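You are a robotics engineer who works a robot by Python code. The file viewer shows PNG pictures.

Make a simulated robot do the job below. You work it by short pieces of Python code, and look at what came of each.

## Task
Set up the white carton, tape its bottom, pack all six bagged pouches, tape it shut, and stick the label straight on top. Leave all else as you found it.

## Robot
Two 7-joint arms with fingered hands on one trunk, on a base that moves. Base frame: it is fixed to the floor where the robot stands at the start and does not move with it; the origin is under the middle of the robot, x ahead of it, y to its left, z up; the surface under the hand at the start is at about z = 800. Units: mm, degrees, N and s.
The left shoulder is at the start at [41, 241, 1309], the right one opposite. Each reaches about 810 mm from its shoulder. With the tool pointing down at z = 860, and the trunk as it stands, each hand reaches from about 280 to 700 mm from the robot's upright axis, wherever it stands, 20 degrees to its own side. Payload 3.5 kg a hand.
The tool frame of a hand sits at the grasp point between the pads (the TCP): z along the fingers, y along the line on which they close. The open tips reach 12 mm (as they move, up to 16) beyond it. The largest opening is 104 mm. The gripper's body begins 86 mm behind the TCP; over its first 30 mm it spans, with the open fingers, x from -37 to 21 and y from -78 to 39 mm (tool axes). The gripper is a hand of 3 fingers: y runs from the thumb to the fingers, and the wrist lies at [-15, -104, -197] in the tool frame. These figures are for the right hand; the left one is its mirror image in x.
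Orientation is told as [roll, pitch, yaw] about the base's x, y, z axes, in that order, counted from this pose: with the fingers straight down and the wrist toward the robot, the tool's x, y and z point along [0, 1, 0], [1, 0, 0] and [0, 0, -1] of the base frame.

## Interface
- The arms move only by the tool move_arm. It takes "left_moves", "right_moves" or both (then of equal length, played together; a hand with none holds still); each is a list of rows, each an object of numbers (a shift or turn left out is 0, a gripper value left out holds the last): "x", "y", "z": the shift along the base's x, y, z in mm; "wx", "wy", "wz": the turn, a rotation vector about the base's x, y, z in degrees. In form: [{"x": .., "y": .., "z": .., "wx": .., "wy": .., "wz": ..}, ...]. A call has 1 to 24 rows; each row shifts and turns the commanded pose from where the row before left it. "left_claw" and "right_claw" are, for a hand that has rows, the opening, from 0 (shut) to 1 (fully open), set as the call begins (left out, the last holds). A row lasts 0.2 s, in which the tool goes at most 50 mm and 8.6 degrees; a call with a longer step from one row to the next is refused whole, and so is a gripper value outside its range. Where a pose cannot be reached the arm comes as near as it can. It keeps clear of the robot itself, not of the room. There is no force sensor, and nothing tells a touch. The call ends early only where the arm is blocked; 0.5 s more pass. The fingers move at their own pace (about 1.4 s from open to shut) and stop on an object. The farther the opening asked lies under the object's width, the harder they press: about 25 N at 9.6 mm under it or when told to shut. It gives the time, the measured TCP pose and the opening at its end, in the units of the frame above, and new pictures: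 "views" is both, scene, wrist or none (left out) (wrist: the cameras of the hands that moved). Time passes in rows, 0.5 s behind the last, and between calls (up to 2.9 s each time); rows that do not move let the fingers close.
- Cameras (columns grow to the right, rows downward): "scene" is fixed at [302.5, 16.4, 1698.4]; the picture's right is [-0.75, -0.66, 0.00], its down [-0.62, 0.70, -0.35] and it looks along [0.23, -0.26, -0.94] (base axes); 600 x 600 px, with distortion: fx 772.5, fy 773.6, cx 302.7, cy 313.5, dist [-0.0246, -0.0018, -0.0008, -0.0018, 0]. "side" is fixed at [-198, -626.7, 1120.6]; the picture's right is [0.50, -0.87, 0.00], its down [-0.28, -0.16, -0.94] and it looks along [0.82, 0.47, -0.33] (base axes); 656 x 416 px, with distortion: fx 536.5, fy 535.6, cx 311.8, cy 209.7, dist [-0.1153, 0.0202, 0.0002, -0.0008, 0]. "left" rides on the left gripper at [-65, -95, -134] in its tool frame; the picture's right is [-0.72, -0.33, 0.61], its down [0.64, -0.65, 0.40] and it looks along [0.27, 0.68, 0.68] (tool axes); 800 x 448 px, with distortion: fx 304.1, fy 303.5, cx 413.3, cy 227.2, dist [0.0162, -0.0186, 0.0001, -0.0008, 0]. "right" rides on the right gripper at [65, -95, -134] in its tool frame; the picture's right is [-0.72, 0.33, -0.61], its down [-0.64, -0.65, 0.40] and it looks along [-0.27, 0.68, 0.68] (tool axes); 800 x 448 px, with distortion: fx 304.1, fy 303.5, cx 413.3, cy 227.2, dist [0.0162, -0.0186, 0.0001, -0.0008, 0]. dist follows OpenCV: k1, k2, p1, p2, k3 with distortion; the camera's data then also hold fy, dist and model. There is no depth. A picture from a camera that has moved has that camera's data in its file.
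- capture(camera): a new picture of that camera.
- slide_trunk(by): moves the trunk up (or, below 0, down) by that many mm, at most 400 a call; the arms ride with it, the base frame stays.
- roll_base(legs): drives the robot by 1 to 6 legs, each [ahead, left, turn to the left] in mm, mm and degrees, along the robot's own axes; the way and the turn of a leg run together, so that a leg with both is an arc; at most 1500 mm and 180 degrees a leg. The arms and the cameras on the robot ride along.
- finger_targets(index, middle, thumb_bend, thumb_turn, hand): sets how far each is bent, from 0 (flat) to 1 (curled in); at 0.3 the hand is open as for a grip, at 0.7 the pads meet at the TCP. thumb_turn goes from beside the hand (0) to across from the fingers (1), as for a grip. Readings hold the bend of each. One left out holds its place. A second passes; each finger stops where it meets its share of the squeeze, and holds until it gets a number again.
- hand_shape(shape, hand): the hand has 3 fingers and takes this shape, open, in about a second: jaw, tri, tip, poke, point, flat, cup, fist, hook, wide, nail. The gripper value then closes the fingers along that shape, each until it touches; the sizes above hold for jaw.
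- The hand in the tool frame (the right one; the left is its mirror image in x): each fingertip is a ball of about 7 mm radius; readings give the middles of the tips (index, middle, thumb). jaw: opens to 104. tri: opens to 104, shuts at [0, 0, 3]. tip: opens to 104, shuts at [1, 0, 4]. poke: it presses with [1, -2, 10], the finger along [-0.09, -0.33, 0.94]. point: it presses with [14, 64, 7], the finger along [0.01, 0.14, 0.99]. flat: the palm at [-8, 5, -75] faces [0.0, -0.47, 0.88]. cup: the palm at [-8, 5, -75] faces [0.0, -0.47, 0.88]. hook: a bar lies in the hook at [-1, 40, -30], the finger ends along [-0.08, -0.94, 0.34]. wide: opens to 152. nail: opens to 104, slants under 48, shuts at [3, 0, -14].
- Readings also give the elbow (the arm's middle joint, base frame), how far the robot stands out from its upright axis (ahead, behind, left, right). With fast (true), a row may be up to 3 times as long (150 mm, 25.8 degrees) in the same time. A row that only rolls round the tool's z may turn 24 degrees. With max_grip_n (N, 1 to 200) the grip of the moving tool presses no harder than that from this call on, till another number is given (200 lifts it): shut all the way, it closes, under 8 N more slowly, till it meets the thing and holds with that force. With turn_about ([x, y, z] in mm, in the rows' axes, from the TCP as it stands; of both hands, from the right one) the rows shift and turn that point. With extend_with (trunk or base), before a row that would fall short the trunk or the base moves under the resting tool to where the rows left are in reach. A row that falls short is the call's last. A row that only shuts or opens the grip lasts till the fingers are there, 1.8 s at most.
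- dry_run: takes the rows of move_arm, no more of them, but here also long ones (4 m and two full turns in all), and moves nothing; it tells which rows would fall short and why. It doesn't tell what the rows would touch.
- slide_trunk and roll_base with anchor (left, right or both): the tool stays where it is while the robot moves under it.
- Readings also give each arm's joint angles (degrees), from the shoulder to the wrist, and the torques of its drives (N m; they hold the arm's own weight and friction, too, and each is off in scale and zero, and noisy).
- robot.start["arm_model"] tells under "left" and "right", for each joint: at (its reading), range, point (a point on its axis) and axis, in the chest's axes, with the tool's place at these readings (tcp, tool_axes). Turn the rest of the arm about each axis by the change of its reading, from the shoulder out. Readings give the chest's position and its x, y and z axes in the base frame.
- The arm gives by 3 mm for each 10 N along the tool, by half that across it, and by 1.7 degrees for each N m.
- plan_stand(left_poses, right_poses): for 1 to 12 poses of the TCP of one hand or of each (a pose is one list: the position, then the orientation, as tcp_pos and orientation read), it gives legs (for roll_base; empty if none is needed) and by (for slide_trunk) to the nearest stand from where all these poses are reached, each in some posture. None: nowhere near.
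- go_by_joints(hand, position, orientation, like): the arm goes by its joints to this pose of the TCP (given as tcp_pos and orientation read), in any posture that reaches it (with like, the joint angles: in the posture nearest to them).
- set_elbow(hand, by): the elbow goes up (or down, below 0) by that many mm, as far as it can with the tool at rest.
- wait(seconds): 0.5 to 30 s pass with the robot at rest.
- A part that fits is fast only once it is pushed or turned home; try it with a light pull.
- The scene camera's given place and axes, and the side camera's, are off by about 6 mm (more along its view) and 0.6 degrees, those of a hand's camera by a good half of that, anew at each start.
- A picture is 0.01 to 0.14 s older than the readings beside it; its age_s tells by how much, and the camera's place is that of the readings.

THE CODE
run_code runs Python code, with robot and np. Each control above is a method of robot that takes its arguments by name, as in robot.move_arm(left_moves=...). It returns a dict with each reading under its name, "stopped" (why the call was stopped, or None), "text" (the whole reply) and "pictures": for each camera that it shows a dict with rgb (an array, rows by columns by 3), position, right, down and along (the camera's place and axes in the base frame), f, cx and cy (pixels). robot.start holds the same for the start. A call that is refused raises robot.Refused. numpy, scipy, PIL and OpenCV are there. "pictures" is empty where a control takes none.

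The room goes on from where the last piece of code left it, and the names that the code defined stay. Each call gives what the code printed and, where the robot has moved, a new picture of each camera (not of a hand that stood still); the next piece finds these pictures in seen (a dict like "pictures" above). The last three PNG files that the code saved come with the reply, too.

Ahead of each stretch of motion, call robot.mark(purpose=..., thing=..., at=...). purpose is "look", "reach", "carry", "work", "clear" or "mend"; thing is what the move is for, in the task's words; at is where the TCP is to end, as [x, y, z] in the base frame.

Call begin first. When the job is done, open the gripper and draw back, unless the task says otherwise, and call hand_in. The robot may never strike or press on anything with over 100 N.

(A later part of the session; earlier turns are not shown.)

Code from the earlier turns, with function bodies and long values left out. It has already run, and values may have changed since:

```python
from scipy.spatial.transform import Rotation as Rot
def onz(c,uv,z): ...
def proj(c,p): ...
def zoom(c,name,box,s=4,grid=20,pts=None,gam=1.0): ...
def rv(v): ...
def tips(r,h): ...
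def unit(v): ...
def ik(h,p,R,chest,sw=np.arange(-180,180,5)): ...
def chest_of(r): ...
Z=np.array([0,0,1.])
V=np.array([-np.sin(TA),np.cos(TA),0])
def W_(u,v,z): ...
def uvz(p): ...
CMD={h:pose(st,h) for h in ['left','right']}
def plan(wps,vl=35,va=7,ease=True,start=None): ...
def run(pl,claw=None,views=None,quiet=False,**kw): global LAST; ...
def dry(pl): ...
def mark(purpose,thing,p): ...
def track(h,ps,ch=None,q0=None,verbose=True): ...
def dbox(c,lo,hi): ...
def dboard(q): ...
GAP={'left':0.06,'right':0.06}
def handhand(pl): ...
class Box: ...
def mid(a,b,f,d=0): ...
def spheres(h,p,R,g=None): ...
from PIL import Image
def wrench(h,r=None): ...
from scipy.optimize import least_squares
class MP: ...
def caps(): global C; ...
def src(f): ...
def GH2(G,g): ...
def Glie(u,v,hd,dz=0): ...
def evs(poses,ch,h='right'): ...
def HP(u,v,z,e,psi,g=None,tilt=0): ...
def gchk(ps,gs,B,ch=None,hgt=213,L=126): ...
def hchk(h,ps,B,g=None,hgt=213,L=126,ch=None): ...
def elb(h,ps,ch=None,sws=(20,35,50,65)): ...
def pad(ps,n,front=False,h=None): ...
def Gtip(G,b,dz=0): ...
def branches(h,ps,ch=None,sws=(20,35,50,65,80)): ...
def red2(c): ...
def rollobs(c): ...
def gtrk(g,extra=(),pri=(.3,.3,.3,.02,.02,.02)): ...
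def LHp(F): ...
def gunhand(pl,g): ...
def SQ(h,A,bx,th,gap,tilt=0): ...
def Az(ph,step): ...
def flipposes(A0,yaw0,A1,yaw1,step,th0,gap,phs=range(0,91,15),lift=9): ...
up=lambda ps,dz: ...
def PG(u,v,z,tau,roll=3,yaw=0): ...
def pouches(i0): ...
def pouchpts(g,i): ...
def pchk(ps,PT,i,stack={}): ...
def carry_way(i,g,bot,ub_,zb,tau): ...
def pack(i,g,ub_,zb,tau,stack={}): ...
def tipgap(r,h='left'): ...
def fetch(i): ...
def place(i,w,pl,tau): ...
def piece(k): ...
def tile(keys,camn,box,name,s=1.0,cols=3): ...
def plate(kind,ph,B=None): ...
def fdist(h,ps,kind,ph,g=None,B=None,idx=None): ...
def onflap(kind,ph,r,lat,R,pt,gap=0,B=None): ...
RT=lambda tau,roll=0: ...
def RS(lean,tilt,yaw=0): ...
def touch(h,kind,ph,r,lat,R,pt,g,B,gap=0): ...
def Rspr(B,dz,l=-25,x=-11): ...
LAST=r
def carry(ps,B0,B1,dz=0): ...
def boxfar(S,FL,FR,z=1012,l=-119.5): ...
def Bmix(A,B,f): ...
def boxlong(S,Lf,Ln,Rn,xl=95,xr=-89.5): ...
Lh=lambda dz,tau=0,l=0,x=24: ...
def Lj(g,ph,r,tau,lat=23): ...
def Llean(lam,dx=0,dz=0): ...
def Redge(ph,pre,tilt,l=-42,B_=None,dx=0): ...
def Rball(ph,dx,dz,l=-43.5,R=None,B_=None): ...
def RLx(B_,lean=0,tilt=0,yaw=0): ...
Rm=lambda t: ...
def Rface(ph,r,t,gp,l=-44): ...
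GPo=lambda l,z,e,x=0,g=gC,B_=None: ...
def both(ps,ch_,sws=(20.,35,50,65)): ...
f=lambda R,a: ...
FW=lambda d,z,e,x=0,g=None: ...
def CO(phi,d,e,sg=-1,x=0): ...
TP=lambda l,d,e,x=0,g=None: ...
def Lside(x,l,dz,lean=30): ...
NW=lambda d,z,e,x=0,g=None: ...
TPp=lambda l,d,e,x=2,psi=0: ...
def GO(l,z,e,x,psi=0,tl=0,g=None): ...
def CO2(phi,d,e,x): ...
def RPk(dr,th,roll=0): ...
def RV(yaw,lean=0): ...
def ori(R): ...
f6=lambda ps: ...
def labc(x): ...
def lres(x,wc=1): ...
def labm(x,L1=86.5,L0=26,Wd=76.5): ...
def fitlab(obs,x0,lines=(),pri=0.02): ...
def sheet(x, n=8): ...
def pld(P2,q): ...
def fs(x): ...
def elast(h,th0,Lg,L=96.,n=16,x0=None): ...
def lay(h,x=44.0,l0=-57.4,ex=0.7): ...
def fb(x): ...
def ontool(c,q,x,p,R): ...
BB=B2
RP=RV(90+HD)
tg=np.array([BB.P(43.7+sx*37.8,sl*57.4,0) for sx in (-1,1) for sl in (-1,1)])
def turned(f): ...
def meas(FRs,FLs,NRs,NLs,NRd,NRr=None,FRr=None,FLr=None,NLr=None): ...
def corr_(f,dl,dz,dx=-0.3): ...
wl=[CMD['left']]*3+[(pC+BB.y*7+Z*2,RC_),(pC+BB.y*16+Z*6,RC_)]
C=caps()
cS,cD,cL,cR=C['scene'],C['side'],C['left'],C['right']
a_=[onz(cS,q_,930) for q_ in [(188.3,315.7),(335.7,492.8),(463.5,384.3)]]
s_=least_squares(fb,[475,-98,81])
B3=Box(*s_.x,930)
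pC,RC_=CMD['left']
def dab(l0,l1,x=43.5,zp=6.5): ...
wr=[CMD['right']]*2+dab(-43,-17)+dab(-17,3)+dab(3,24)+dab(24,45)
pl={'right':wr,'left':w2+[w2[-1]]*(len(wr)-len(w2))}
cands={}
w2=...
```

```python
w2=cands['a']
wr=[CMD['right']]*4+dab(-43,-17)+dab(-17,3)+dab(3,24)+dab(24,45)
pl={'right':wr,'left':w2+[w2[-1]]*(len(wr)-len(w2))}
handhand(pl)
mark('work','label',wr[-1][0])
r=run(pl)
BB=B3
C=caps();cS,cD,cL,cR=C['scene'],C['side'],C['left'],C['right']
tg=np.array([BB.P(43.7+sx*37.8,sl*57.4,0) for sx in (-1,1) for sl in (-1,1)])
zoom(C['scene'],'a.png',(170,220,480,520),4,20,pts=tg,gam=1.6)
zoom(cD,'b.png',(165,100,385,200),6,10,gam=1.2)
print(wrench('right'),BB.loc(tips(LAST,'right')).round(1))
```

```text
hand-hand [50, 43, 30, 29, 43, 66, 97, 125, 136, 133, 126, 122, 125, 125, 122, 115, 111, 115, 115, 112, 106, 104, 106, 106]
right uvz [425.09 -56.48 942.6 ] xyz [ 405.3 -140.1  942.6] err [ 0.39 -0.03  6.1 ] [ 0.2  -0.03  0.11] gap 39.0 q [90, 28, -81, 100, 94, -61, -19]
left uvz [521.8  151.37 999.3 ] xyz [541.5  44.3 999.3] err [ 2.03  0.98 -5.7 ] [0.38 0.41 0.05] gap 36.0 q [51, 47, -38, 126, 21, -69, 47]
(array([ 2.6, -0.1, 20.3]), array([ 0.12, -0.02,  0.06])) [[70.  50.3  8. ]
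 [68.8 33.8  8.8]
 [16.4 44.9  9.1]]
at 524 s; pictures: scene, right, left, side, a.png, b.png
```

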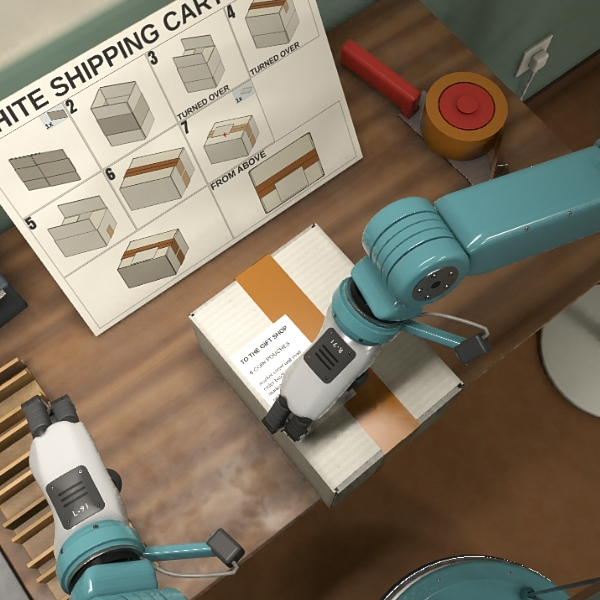

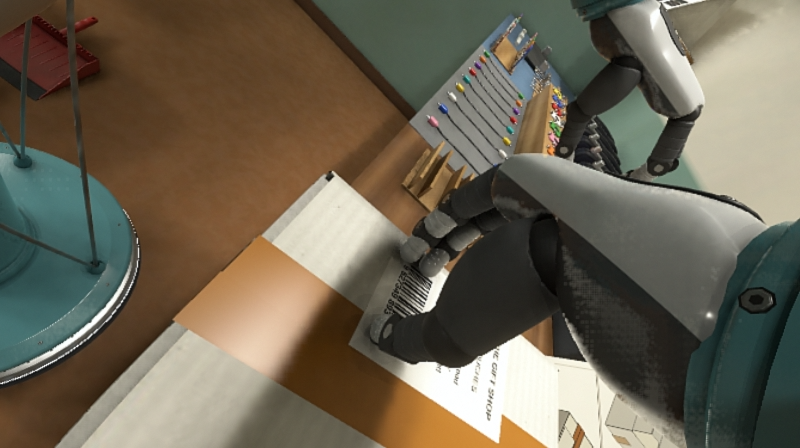

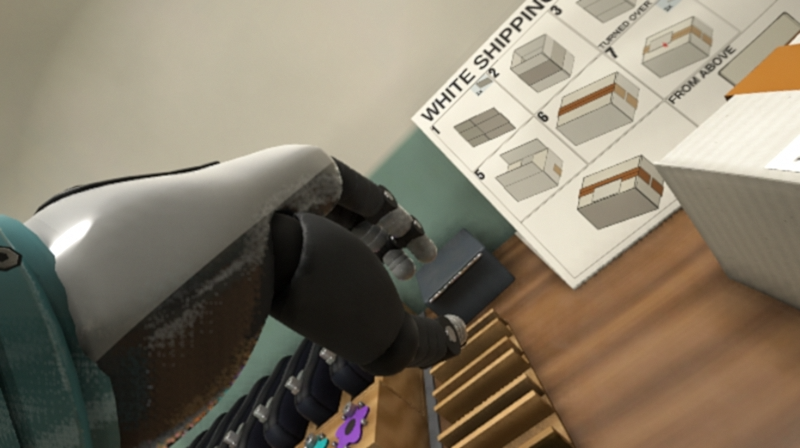

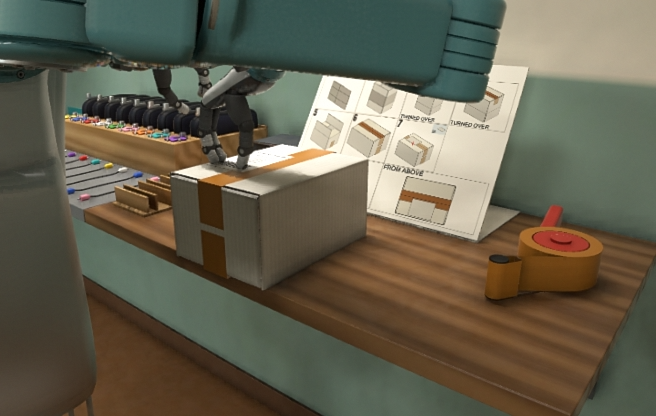

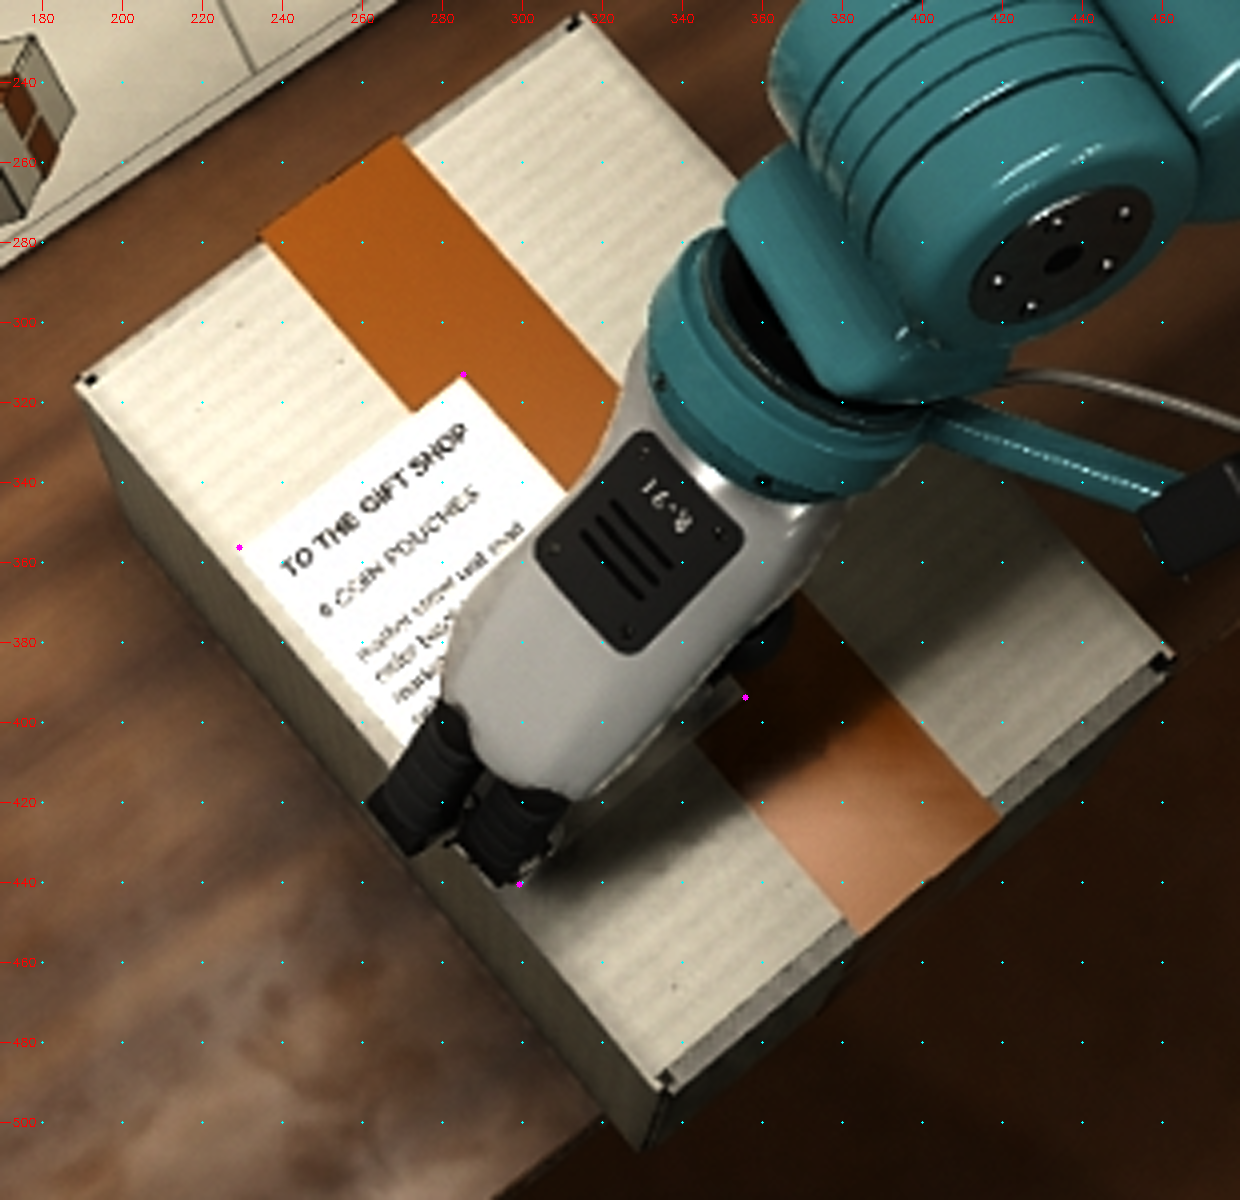

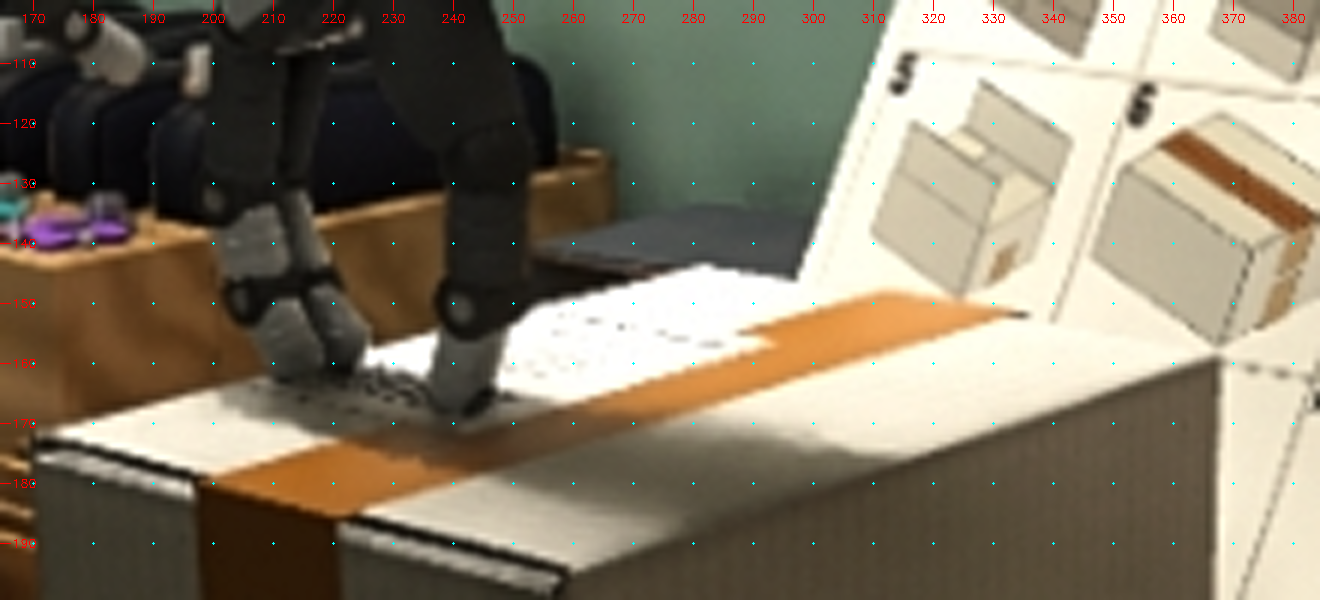

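```python
ch=chest_of(LAST)
def campose(h,p,R):
    sx=1 if h=='right' else -1
    o=p+R@np.array([65*sx,-95,-134.]);ri=R@unit([-0.72,0.33*sx,-0.61*sx]);dn=R@unit([-0.64*sx,-0.65,0.40]);al=R@unit([-0.27*sx,0.68,0.68]);return o,ri,dn,al
rng=np.random.default_rng(1);res=[]
Bp=Box(492,-97,81.3,930)
tgt=Bp.P(0,-122,-45)
import time;t0=time.time()
for h in ('right','left'):
    q0=np.array(LAST[h+'_joint angles']);n=0
    for it in range(60000):
        sgn=1 if h=='right' else -1
        p=W_(rng.uniform(520,760),(rng.uniform(-480,-60) if h=='right' else rng.uniform(-100,260)),rng.uniform(870,1120))
        R=rv(rng.normal(size=3)*[22,22,0])@RV(sgn*rng.uniform(20,190))
        o,ri,dn,al=campose(h,p,R);d=tgt-o;z=d@al
        if z<50 or abs(d@ri/z)>1.2 or abs(d@dn/z)>0.68: continue
        gz=np.degrees(np.arcsin((d@Bp.y)/np.linalg.norm(d)))
        if gz<5: continue
        c,rad=spheres(h,p,R,0.6)
        if (dboard(uvz(c))-rad).min()<35 or (dbox(Bp.loc(c),(-89,-122,-129),(89,122,0))-rad).min()<35 or (c[:,2]-rad).min()<835: continue
        e=unit(d);tt=(c-o)@e;dist=np.linalg.norm(c-o-tt[:,None]*e,axis=1)
        if ((dist<rad+3)&(tt>45)).any(): continue
        s=[x for x in ik(h,p,R,ch,np.arange(0,121,20)) if x[2]>8]
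        if not s: continue
        b=min(s,key=lambda x:np.abs(x[1]-q0).max());res.append((h,gz,np.abs(b[1]-q0).max(),np.degrees(np.linalg.norm(Rot.from_matrix(R@CMD[h][1].T).as_rotvec())),uvz(p).round(),R,np.linalg.norm(d),b[1].round()))
        if time.time()-t0>(25 if h=='right' else 50): break
print(len(res))
for x in sorted(res,key=lambda x:x[3]-3*x[1])[:14]: print(x[0],round(x[1],1),round(x[2]),round(x[3]),x[4],round(x[6]),x[7])
```

```text
8
right 5.6 130 75 [ 733. -204. 1094.] 384 [ 104.   10.  -41.   17.   80.  -81. -148.]
right 8.4 143 91 [ 683. -174. 1044.] 349 [ 112.   10. -121.   21.  -25.   82.    9.]
right 5.4 141 90 [ 643. -171. 1086.] 370 [ 102.   10.  -40.   23.   87. -105. -160.]
right 6.5 147 96 [ 618. -267.  874.] 320 [ 100.   18. -122.   28.  -37.   87.   -4.]
right 8.0 150 101 [ 659. -269. 1003.] 394 [ 111.   19. -124.   25.  -29.   90.   -8.]
right 5.6 133 106 [ 634. -163. 1073.] 348 [ 121.   24. -125.   50.  -12.   72.   -6.]
left 5.1 136 173 [ 680.  -55. 1078.] 351 [ 116.   -5. -112.   28.  -49.   67.   15.]
left 5.4 111 180 [659. 201. 897.] 428 [ 74.   6.   2.  41.  20. -95. 158.]
at 524 s; pictures: none, as the robot has not moved
```

```python
Bp=Box(486,-98,80,930);tgt=Bp.P(0,-122,-45)
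q0=np.array(LAST['right_joint angles'])
def score(p,R):
    o,ri,dn,al=campose('right',p,R);d=tgt-o;z=d@al
    if z<50: return None
    fx,fy=d@ri/z,d@dn/z
    if abs(fx)>1.1 or abs(fy)>0.58: return None
    gz=np.degrees(np.arcsin((d@Bp.y)/np.linalg.norm(d)))
    c,rad=spheres('right',p,R,0.6)
    if (dboard(uvz(c))-rad).min()<40 or (dbox(Bp.loc(c),(-89,-122,-129),(89,122,0))-rad).min()<40 or (c[:,2]-rad).min()<900: return None
    e=unit(d);tt=(c-o)@e;dist=np.linalg.norm(c-o-tt[:,None]*e,axis=1)
    if ((dist<rad+6)&(tt>45)).any(): return None
    s=[x for x in ik('right',p,R,ch,np.arange(30,121,15)) if x[2]>8 and x[1][5]<-15]
    if not s: return None
    b=min(s,key=lambda x:np.abs(x[1]-q0).max())
    rot=np.degrees(np.linalg.norm(Rot.from_matrix(R@CMD['right'][1].T).as_rotvec()))
    return gz,rot,np.linalg.norm(d),b[1].round(),(fx,fy)
best=[]
t0=time.time()
for x in res:
    if x[0]!='right' or x[7][5]>0: continue
    for lam in (0.05,0.15):
        p,R=W_(*x[4]),x[5];cur=None
        for it in range(1500):
            p2=p+rng.normal(size=3)*12;R2=rv(rng.normal(size=3)*4)@R
            s=score(p2,R2)
            if s is None: continue
            v=s[0]*330/s[2]-lam*s[1]
            if cur is None or v>cur[0]: cur=(v,s);p,R=p2,R2
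            if time.time()-t0>50: break
        if cur: best.append((p,R,cur));print(lam,uvz(p).round(),np.round(cur[1][:3],1),cur[1][3],np.round(cur[1][4],2),'cam',Bp.loc(campose('right',p,R)[0][None]).round(),'z',uvz(R[:,2]).round(2),'y',uvz(R[:,1]).round(2))
```

```text
0.05 [719. -63. 987.] [ 17.8 101.8 234.5] [  92.    2.  -59.   30.   85.  -65. -163.] [ 0.17 -0.56] cam [[-121. -194.  143.]] z [ 0.79  0.48 -0.39] y [-0.58  0.35 -0.73]
0.15 [703. -78. 990.] [ 15.9  85.3 215.6] [  87.    2.  -30.   23.   83.  -74. -162.] [-0.15 -0.58] cam [[-155. -181.   92.]] z [ 0.71  0.57 -0.41] y [-0.7   0.63 -0.34]
0.05 [712. -75. 984.] [ 16.4  91.4 219.2] [  85.    6.  -44.   34.   85.  -67. -159.] [ 0.02 -0.58] cam [[-146. -184.  106.]] z [ 0.77  0.52 -0.39] y [-0.64  0.56 -0.53]
0.15 [712. -64. 983.] [ 16.7  97.9 223.1] [  89.    6.  -59.   35.   89.  -63. -159.] [ 0.11 -0.57] cam [[-128. -186.  126.]] z [ 0.78  0.5  -0.38] y [-0.61  0.44 -0.67]
at 524 s; pictures: none, as the robot has not moved
```

```python
p,R=best[1][0],best[1][1];cur=None
def score2(p,R):
    s=score(p,R)
    if s is None: return None
    c,rad=spheres('right',p,R,0.4)
    cb=(dboard(uvz(c))-rad).min()
    return s[0]*330/s[2]-0.25*s[1]-1.0*max(0,58-cb)-0.5*max(0,32-s[3][3])-0.3*max(0,-150-s[3][6]),s,cb
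t0=time.time()
while time.time()-t0<40:
    sc=rng.choice([0.3,1]);p2=p+rng.normal(size=3)*10*sc;R2=rv(rng.normal(size=3)*3*sc)@R
    s=score2(p2,R2)
    if s and (cur is None or s[0]>cur[0]): cur=s;p,R=p2,R2
print(uvz(p).round(),cur,'cam',Bp.loc(campose('right',p,R)[0][None]).round(),'z',uvz(R[:,2]).round(2),'y',uvz(R[:,1]).round(2))
LOOK=(p,R)
```

```text
[672. -45. 981.] (np.float64(3.6431968364958105), (np.float64(12.999070537507599), np.float64(84.26876664546286), np.float64(156.49881349591877), array([  78.,    4.,  -30.,   32.,   98.,  -72., -159.]), (np.float64(-0.41419925715418365), np.float64(-0.5759305736567849))), np.float64(68.3723669778163)) cam [[-125. -157.   42.]] z [ 0.64  0.69 -0.33] y [-0.75  0.66 -0.08]
at 524 s; pictures: none, as the robot has not moved
```

```python
push=[(BB.P(43.5,45,15),RP),(BB.P(40,68,21),RP),(BB.P(36,92,16),RP),(BB.P(36,93,7),RP),(BB.P(36,90,6.5),RP),(BB.P(36,83,6.5),RP),(BB.P(36,76,6.5),RP),(BB.P(36,72,6.5),RP),(BB.P(36,72,18),RP)]
way=plan({'right':[(BB.P(25,45,60),rv(-V*4)@rv(Z*5)@RP),up(mid((BB.P(25,45,60),RP),LOOK,0.6),45),LOOK]},vl=38,va=8.2,start={'right':push[-1]})['right']
print(len(way))
track('right',push+way);hchk('right',way,Bp,0.37,hgt=129,L=122)
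handhand({'right':push+way,'left':[CMD['left']]*len(push+way)})
dry({'right':push+way})
hchk('left',[CMD['left']],BB,1.0,hgt=129,L=122)
c,rad=spheres('left',*CMD['left'],1.0);print((c[:,2]-rad).min())
```

```text
12
right [(85, 43, 1), (85, 37, 6), (85, 31, 6), (85, 31, 1), (85, 32, 0), (85, 33, 1), (85, 35, 1), (85, 36, 0), (85, 36, 1), (85, 37, 3), (85, 41, 7), (85, 43, 8), (85, 46, 10), (80, 50, 10), (75, 52, 11), (70, 50, 13), (65, 48, 14), (60, 45, 16), (55, 40, 17), (50, 23, 20), (45, 11, 12)] [  80.    7.  -45.   32.  113.  -68. -160.]
right box [24, 49, 61, 70, 78, 83, 85, 85, 77, 64, 45, 40] body 174 table 146 board 69
hand-hand [104, 99, 101, 104, 104, 104, 105, 106, 103, 103, 106, 110, 119, 131, 146, 146, 147, 150, 158, 167, 173]
every row is in reach
right fingertips at the last pose, as now bent (base frame): [[635.0, -156.0, 972.0], [639.0, -152.0, 988.0], [667.0, -197.0, 982.0]]
left box [155] body 209 table 162 board 208
963.267949192431
at 524 s; pictures: scene, side
```

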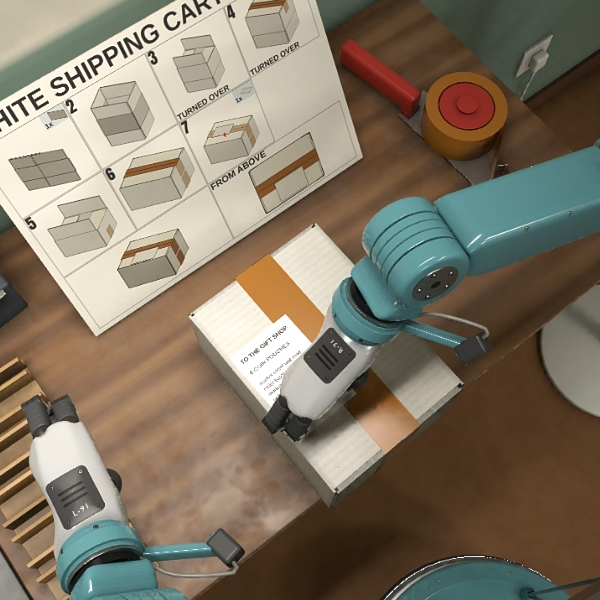

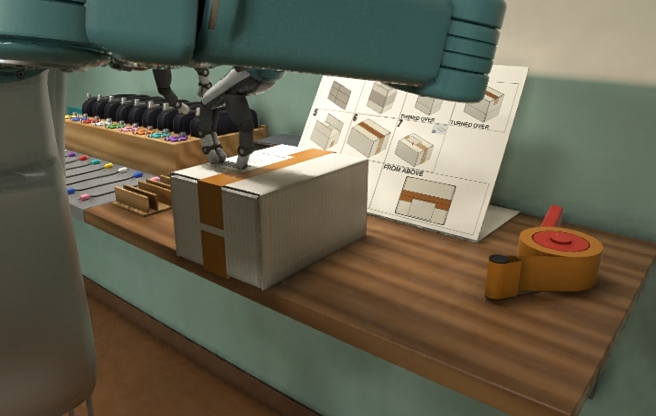

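```python
push=[(BB.P(43.5,45,15),RP),(BB.P(40,68,21),RP),(BB.P(36,92,16),RP),(BB.P(36,93,7),RP),(BB.P(36,91,6.5),RP),(BB.P(36,85,6.5),RP),(BB.P(36,78,6.5),RP),(BB.P(36,75,6.5),RP),(BB.P(36,75,18),RP),(BB.P(33,70,32),RP)]
mark('mend','carton',push[-1][0])
r=run({'right':push,'left':[CMD['left']]*len(push)},claw={'left':1.0})
GAP['left']=1.0
C=caps();cS,cD,cL,cR=C['scene'],C['side'],C['left'],C['right']
zoom(C['scene'],'a.png',(160,200,480,520),4,20,pts=tg,gam=1.3)
```

```text
right uvz [399.04 -66.38 961.1 ] xyz [ 377.8 -144.6  961.1] err [-0.81  2.07 -0.9 ] [-0.2   0.03  0.11] gap 38.0 q [92, 31, -80, 107, 94, -62, -14]
left uvz [522.31 151.37 999.  ] xyz [542.   44.2 999. ] err [ 2.53  0.88 -6.  ] [0.41 0.51 0.05] gap 96.3 q [51, 47, -38, 126, 21, -69, 47]
at 527 s; pictures: scene, right, left, side, a.png
```

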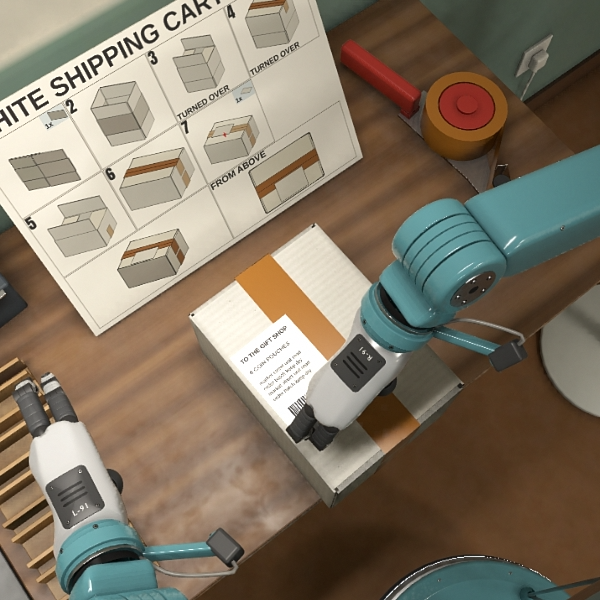

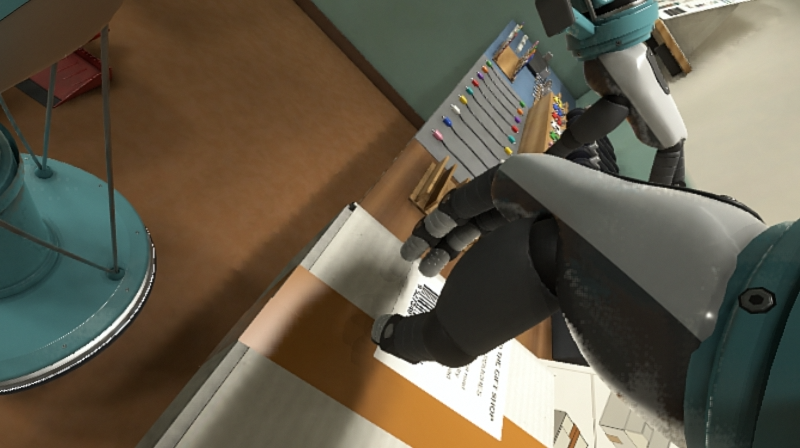

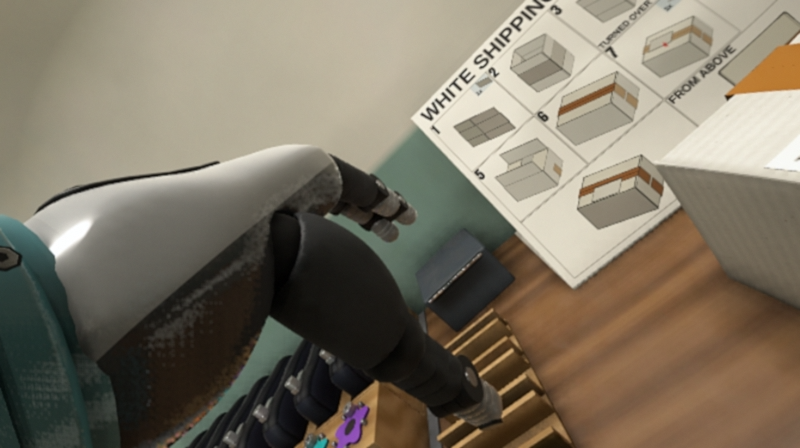

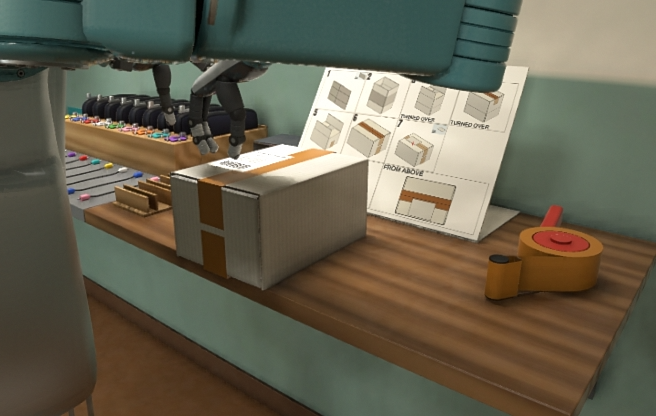

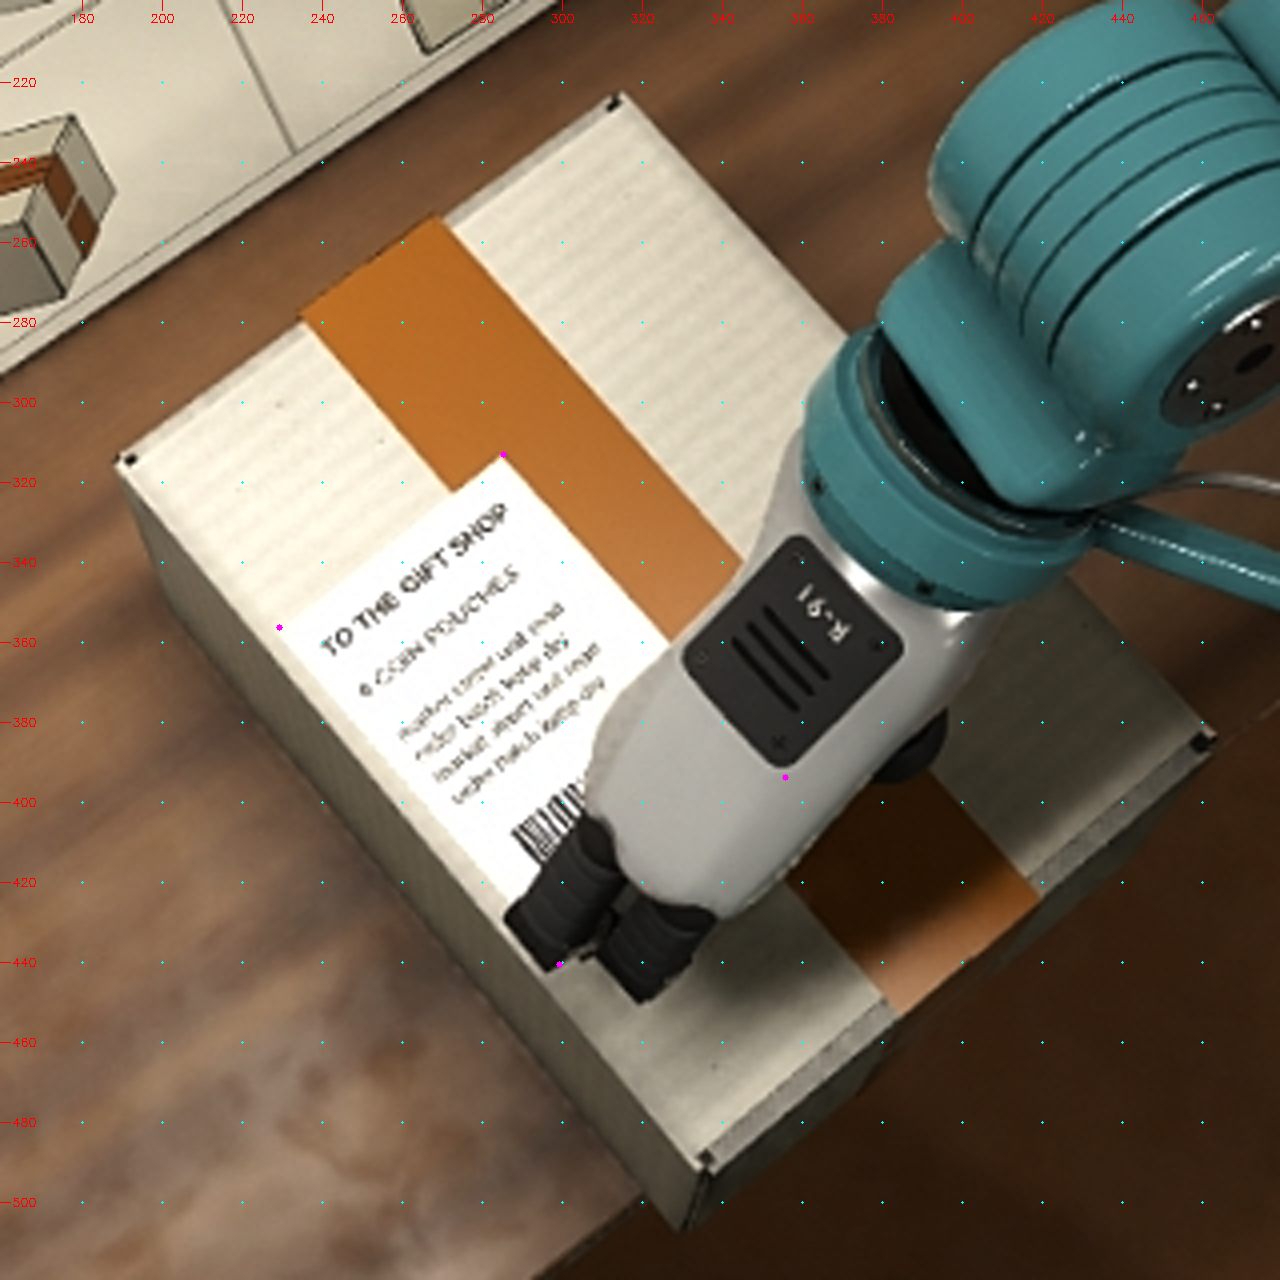

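```python
p1=plan({'right':[(BB.P(14,125,28),RP),(BB.P(5,150,10),RP),(BB.P(4,151,-14),RP),(BB.P(4,146,-22),RP)]},vl=22)['right']+[(BB.P(4,l_,-22),RP) for l_ in (139,132,126,124)]
p2=[(BB.P(4,131,-19),RP),(BB.P(4,136,0),RP)]
way=plan({'right':[(BB.P(4,130,32),RP),(BB.P(10,70,66),rv(-V*4)@rv(Z*8)@RP),up(mid((BB.P(25,45,60),RP),LOOK,0.6),45),LOOK]},vl=38,va=8.2,start={'right':p2[-1]},ease=True)['right']
print(len(p1),len(way))
track('right',p1+p2+way);hchk('right',p1,BB,0.37,hgt=129,L=121);hchk('right',p2+way,Box(487,-98,80.3,930),0.37,hgt=129,L=121)
handhand({'right':p1+p2+way,'left':[CMD['left']]*len(p1+p2+way)})
dry({'right':p1+p2})
```

```text
11 14
right [(85, 33, 3), (85, 28, 5), (85, 23, 4), (85, 18, 4), (85, 15, 3), (85, 15, 3), (85, 17, 1), (85, 18, 1), (85, 20, 1), (85, 21, 1), (85, 22, 0), (85, 20, 1), (85, 18, 2), (85, 19, 3), (85, 22, 5), (85, 32, 11), (85, 37, 9), (85, 41, 9), (85, 46, 10), (80, 50, 10), (75, 52, 11), (70, 50, 12), (65, 47, 14), (60, 44, 15), (55, 40, 17), (50, 22, 19), (45, 11, 11)] [  80.    7.  -45.   32.  113.  -68. -161.]
right box [19, 18, 16, 12, 11, 10, 5, -2, -9, -15, -17] body 102 table 95 board 314
right box [6, 12, 15, 33, 49, 59, 67, 74, 80, 84, 86, 84, 75, 63, 45, 40] body 116 table 98 board 69
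hand-hand [104, 110, 118, 129, 140, 148, 150, 148, 147, 146, 146, 145, 140, 134, 123, 115, 113, 116, 124, 136, 150, 146, 145, 148, 153, 160, 165]
every row is in reach
right fingertips at the last pose, as now bent (base frame): [[306.0, -138.0, 926.0], [323.0, -141.0, 926.0], [304.0, -192.0, 927.0]]
at 530 s; pictures: scene, side
```

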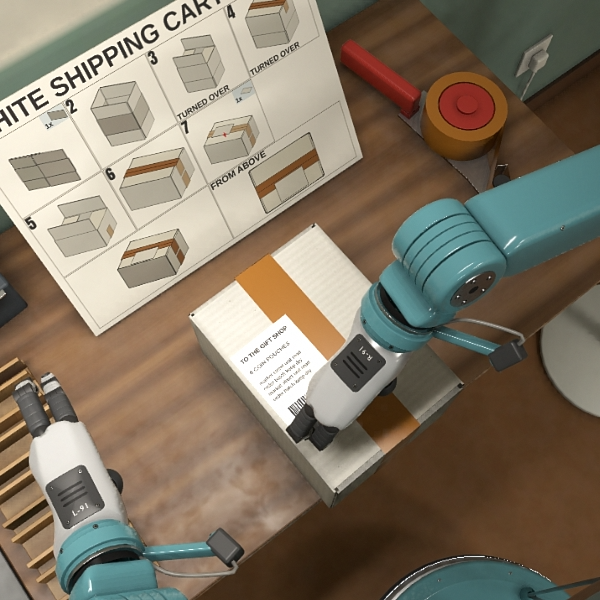

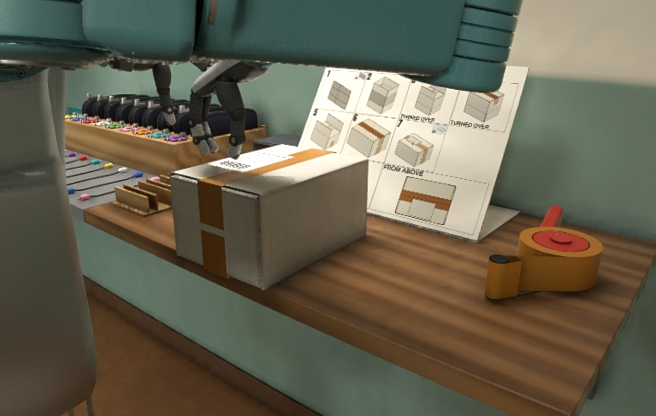

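```python
p1=plan({'right':[(BB.P(14,125,28),RP),(BB.P(5,150,10),RP),(BB.P(4,151,-16),RP),(BB.P(4,146,-27),RP)]},vl=24)['right']+[(BB.P(4,l_,-27),RP) for l_ in (139,132,126,124)]
p2=[(BB.P(4,131,-24),RP),(BB.P(4,137,-4),RP)]
mark('mend','carton',p1[-1][0])
r=run({'right':p1+p2})
C=caps();cS,cD,cL,cR=C['scene'],C['side'],C['left'],C['right']
zoom(C['scene'],'a.png',(160,200,480,520),4,20,gam=1.3)
```

```text
right uvz [ 335.07 -101.54  925.9 ] xyz [ 308.1 -166.3  925.9] err [ 0.11 -1.1  -0.1 ] [-0.21 -0.07  0.01] gap 37.9 q [87, 40, -83, 125, 84, -58, -4]
at 534 s; pictures: scene, right, side, a.png
```

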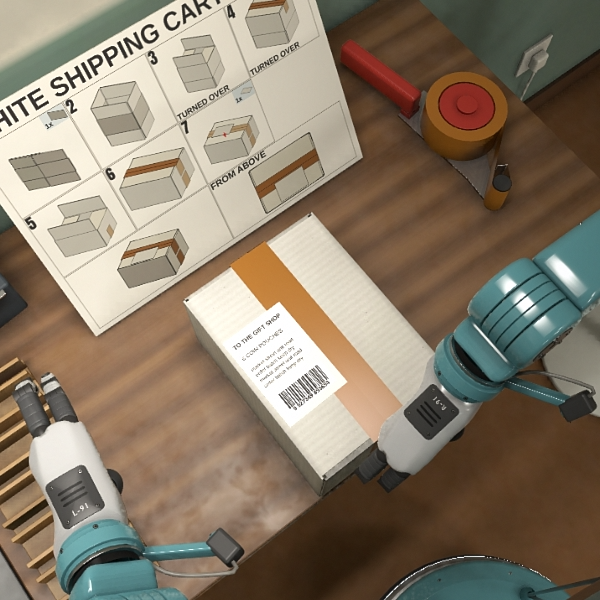

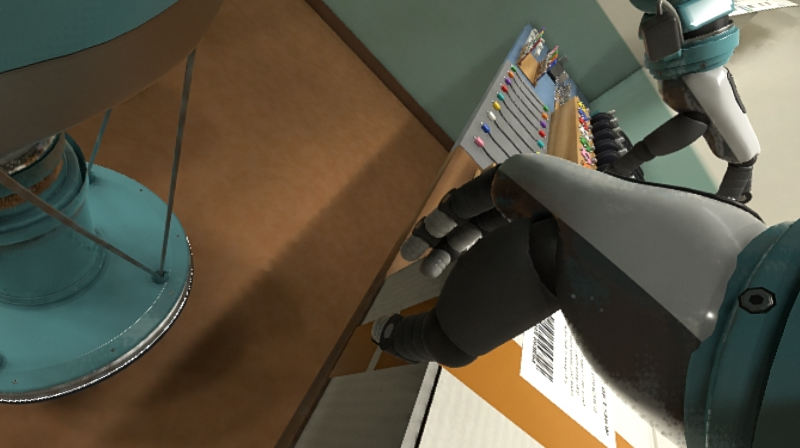

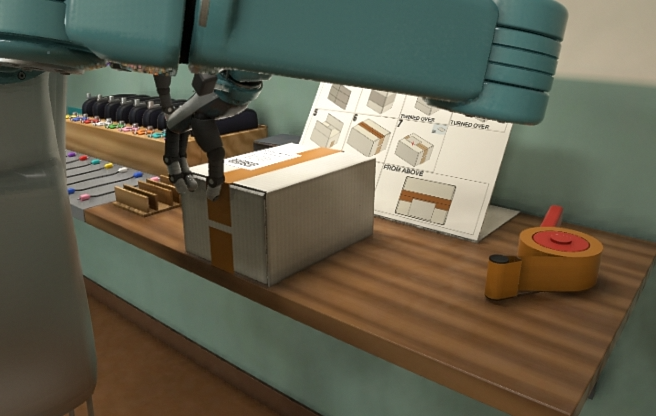

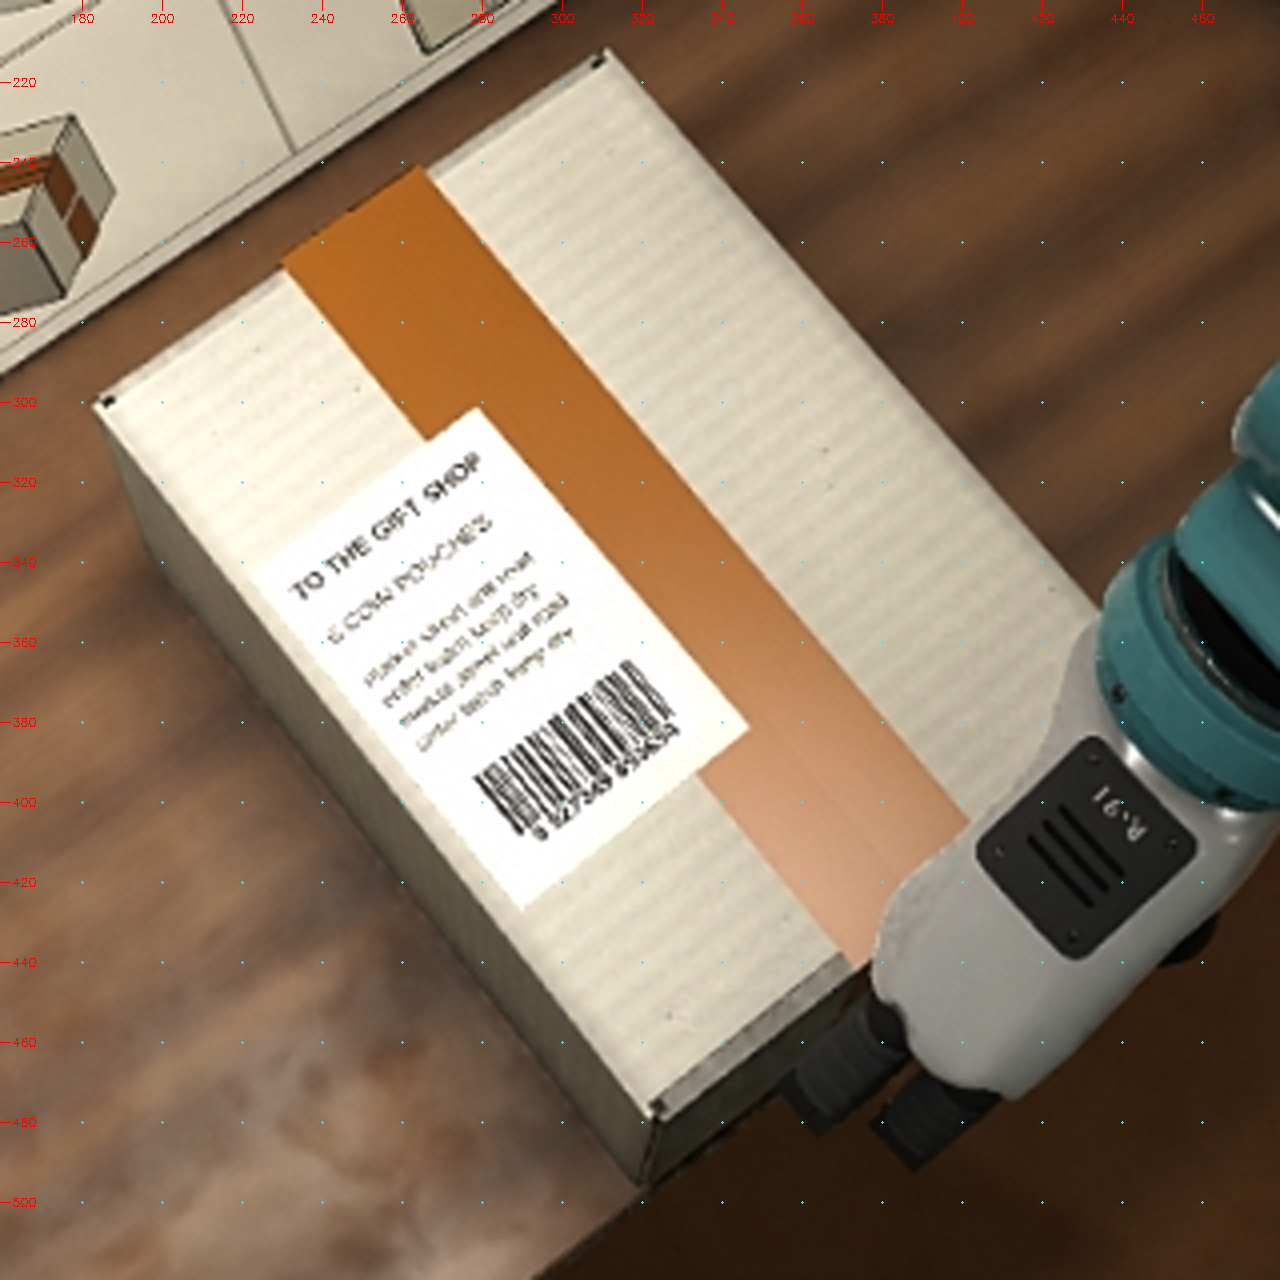

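```python
a_=[onz(cS,q_,930) for q_ in [(182.3,300.7),(322,478.3),(311.3,211)]]
def fb2(x):
    B=Box(x[0],x[1],x[2],930);return (B.loc(np.array(a_))[:,:2]-[[87.3,-120.8],[87.4,120.5],[-87.2,-120.7]]).ravel()
s_=least_squares(fb2,[485,-98,80]);print(s_.x.round(2),s_.fun.round(1));B4=Box(*s_.x,930);BB=B4
q=BB.loc(np.array([onz(cS,q_,930.6) for q_ in [(279,300.7),(221.5,342.5),(346.8,381),(289.8,426.5)]]));print(q.round(1))
print('yaw side',np.degrees(np.arctan2(q[0,0]+q[1,0]-q[2,0]-q[3,0],q[2,1]+q[3,1]-q[0,1]-q[1,1])).round(2))
p0=CMD['right'][0]
way=plan({'right':[(p0+Z*40-BB.y*4,RP),(BB.P(10,75,68),rv(-V*4)@rv(Z*8)@RP),up(mid((BB.P(25,45,60),RP),LOOK,0.6),45),LOOK]},vl=38,va=8.2)['right']
print(len(way));track('right',way);hchk('right',way,BB,0.37,hgt=129,L=121);dry({'right':way})
print(BB.loc(campose('right',*LOOK)[0][None]).round())
```

```text
[487.85 -99.5   79.59] [ 1.   0.7 -0.3 -1.  -0.8  0.4]
[[  6.5 -56.5   0.6]
 [ 82.8 -56.    0.6]
 [  5.1  57.3   0.6]
 [ 80.7  58.8   0.6]]
yaw side 0.89
14
right [(85, 18, 2), (85, 20, 5), (85, 29, 11), (85, 38, 11), (85, 42, 9), (85, 47, 10), (80, 52, 10), (75, 52, 11), (70, 50, 12), (65, 47, 13), (60, 43, 15), (55, 39, 17), (50, 23, 19), (45, 12, 10)] [  80.    7.  -45.   33.  113.  -68. -160.]
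right box [17, 34, 47, 57, 65, 72, 79, 83, 86, 85, 76, 64, 44, 39] body 112 table 135 board 69
every row is in reach
right fingertips at the last pose, as now bent (base frame): [[635.0, -156.0, 972.0], [639.0, -152.0, 988.0], [667.0, -197.0, 982.0]]
[[-123. -156.   42.]]
at 537 s; pictures: scene, side
```

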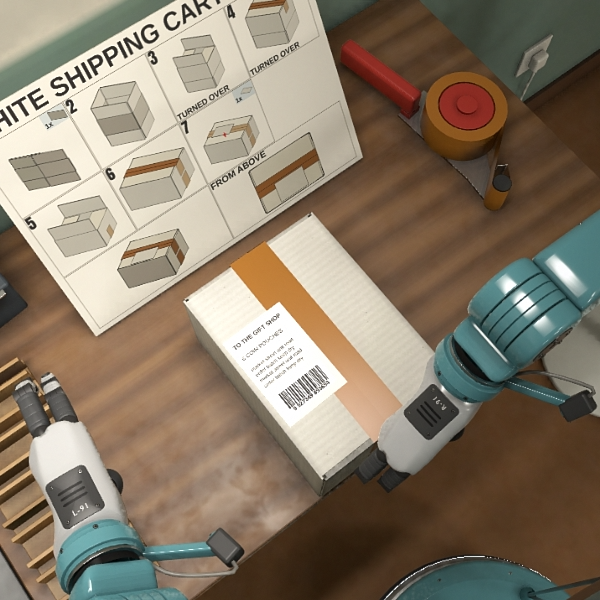

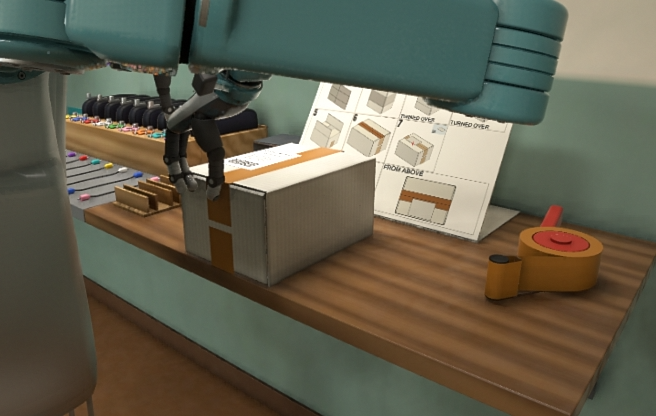

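```python
mark('look','tape on the carton',LOOK[0])
r=run({'right':way})
C=caps();cS,cD,cL,cR=C['scene'],C['side'],C['left'],C['right']
pts_=np.array([BB.P(x_,-122,z_) for x_ in (-24,24) for z_ in (0,-30,-60)])
print(proj(cR,pts_).round())
Image.fromarray(cR['rgb']).resize((1600,896),Image.BICUBIC).save('a.png')
```

```text
right uvz [672.4  -44.64 981.6 ] xyz [ 650.  -177.8  981.6] err [ 0.38 -0.04  0.19] [0.07 0.09 0.03] gap 37.9 q [81, 7, -48, 31, 117, -68, -161]
[[366.  81.]
 [289.  35.]
 [213.  -8.]
 [383. 131.]
 [330. 100.]
 [278.  69.]]
at 542 s; pictures: scene, right, side, a.png
```

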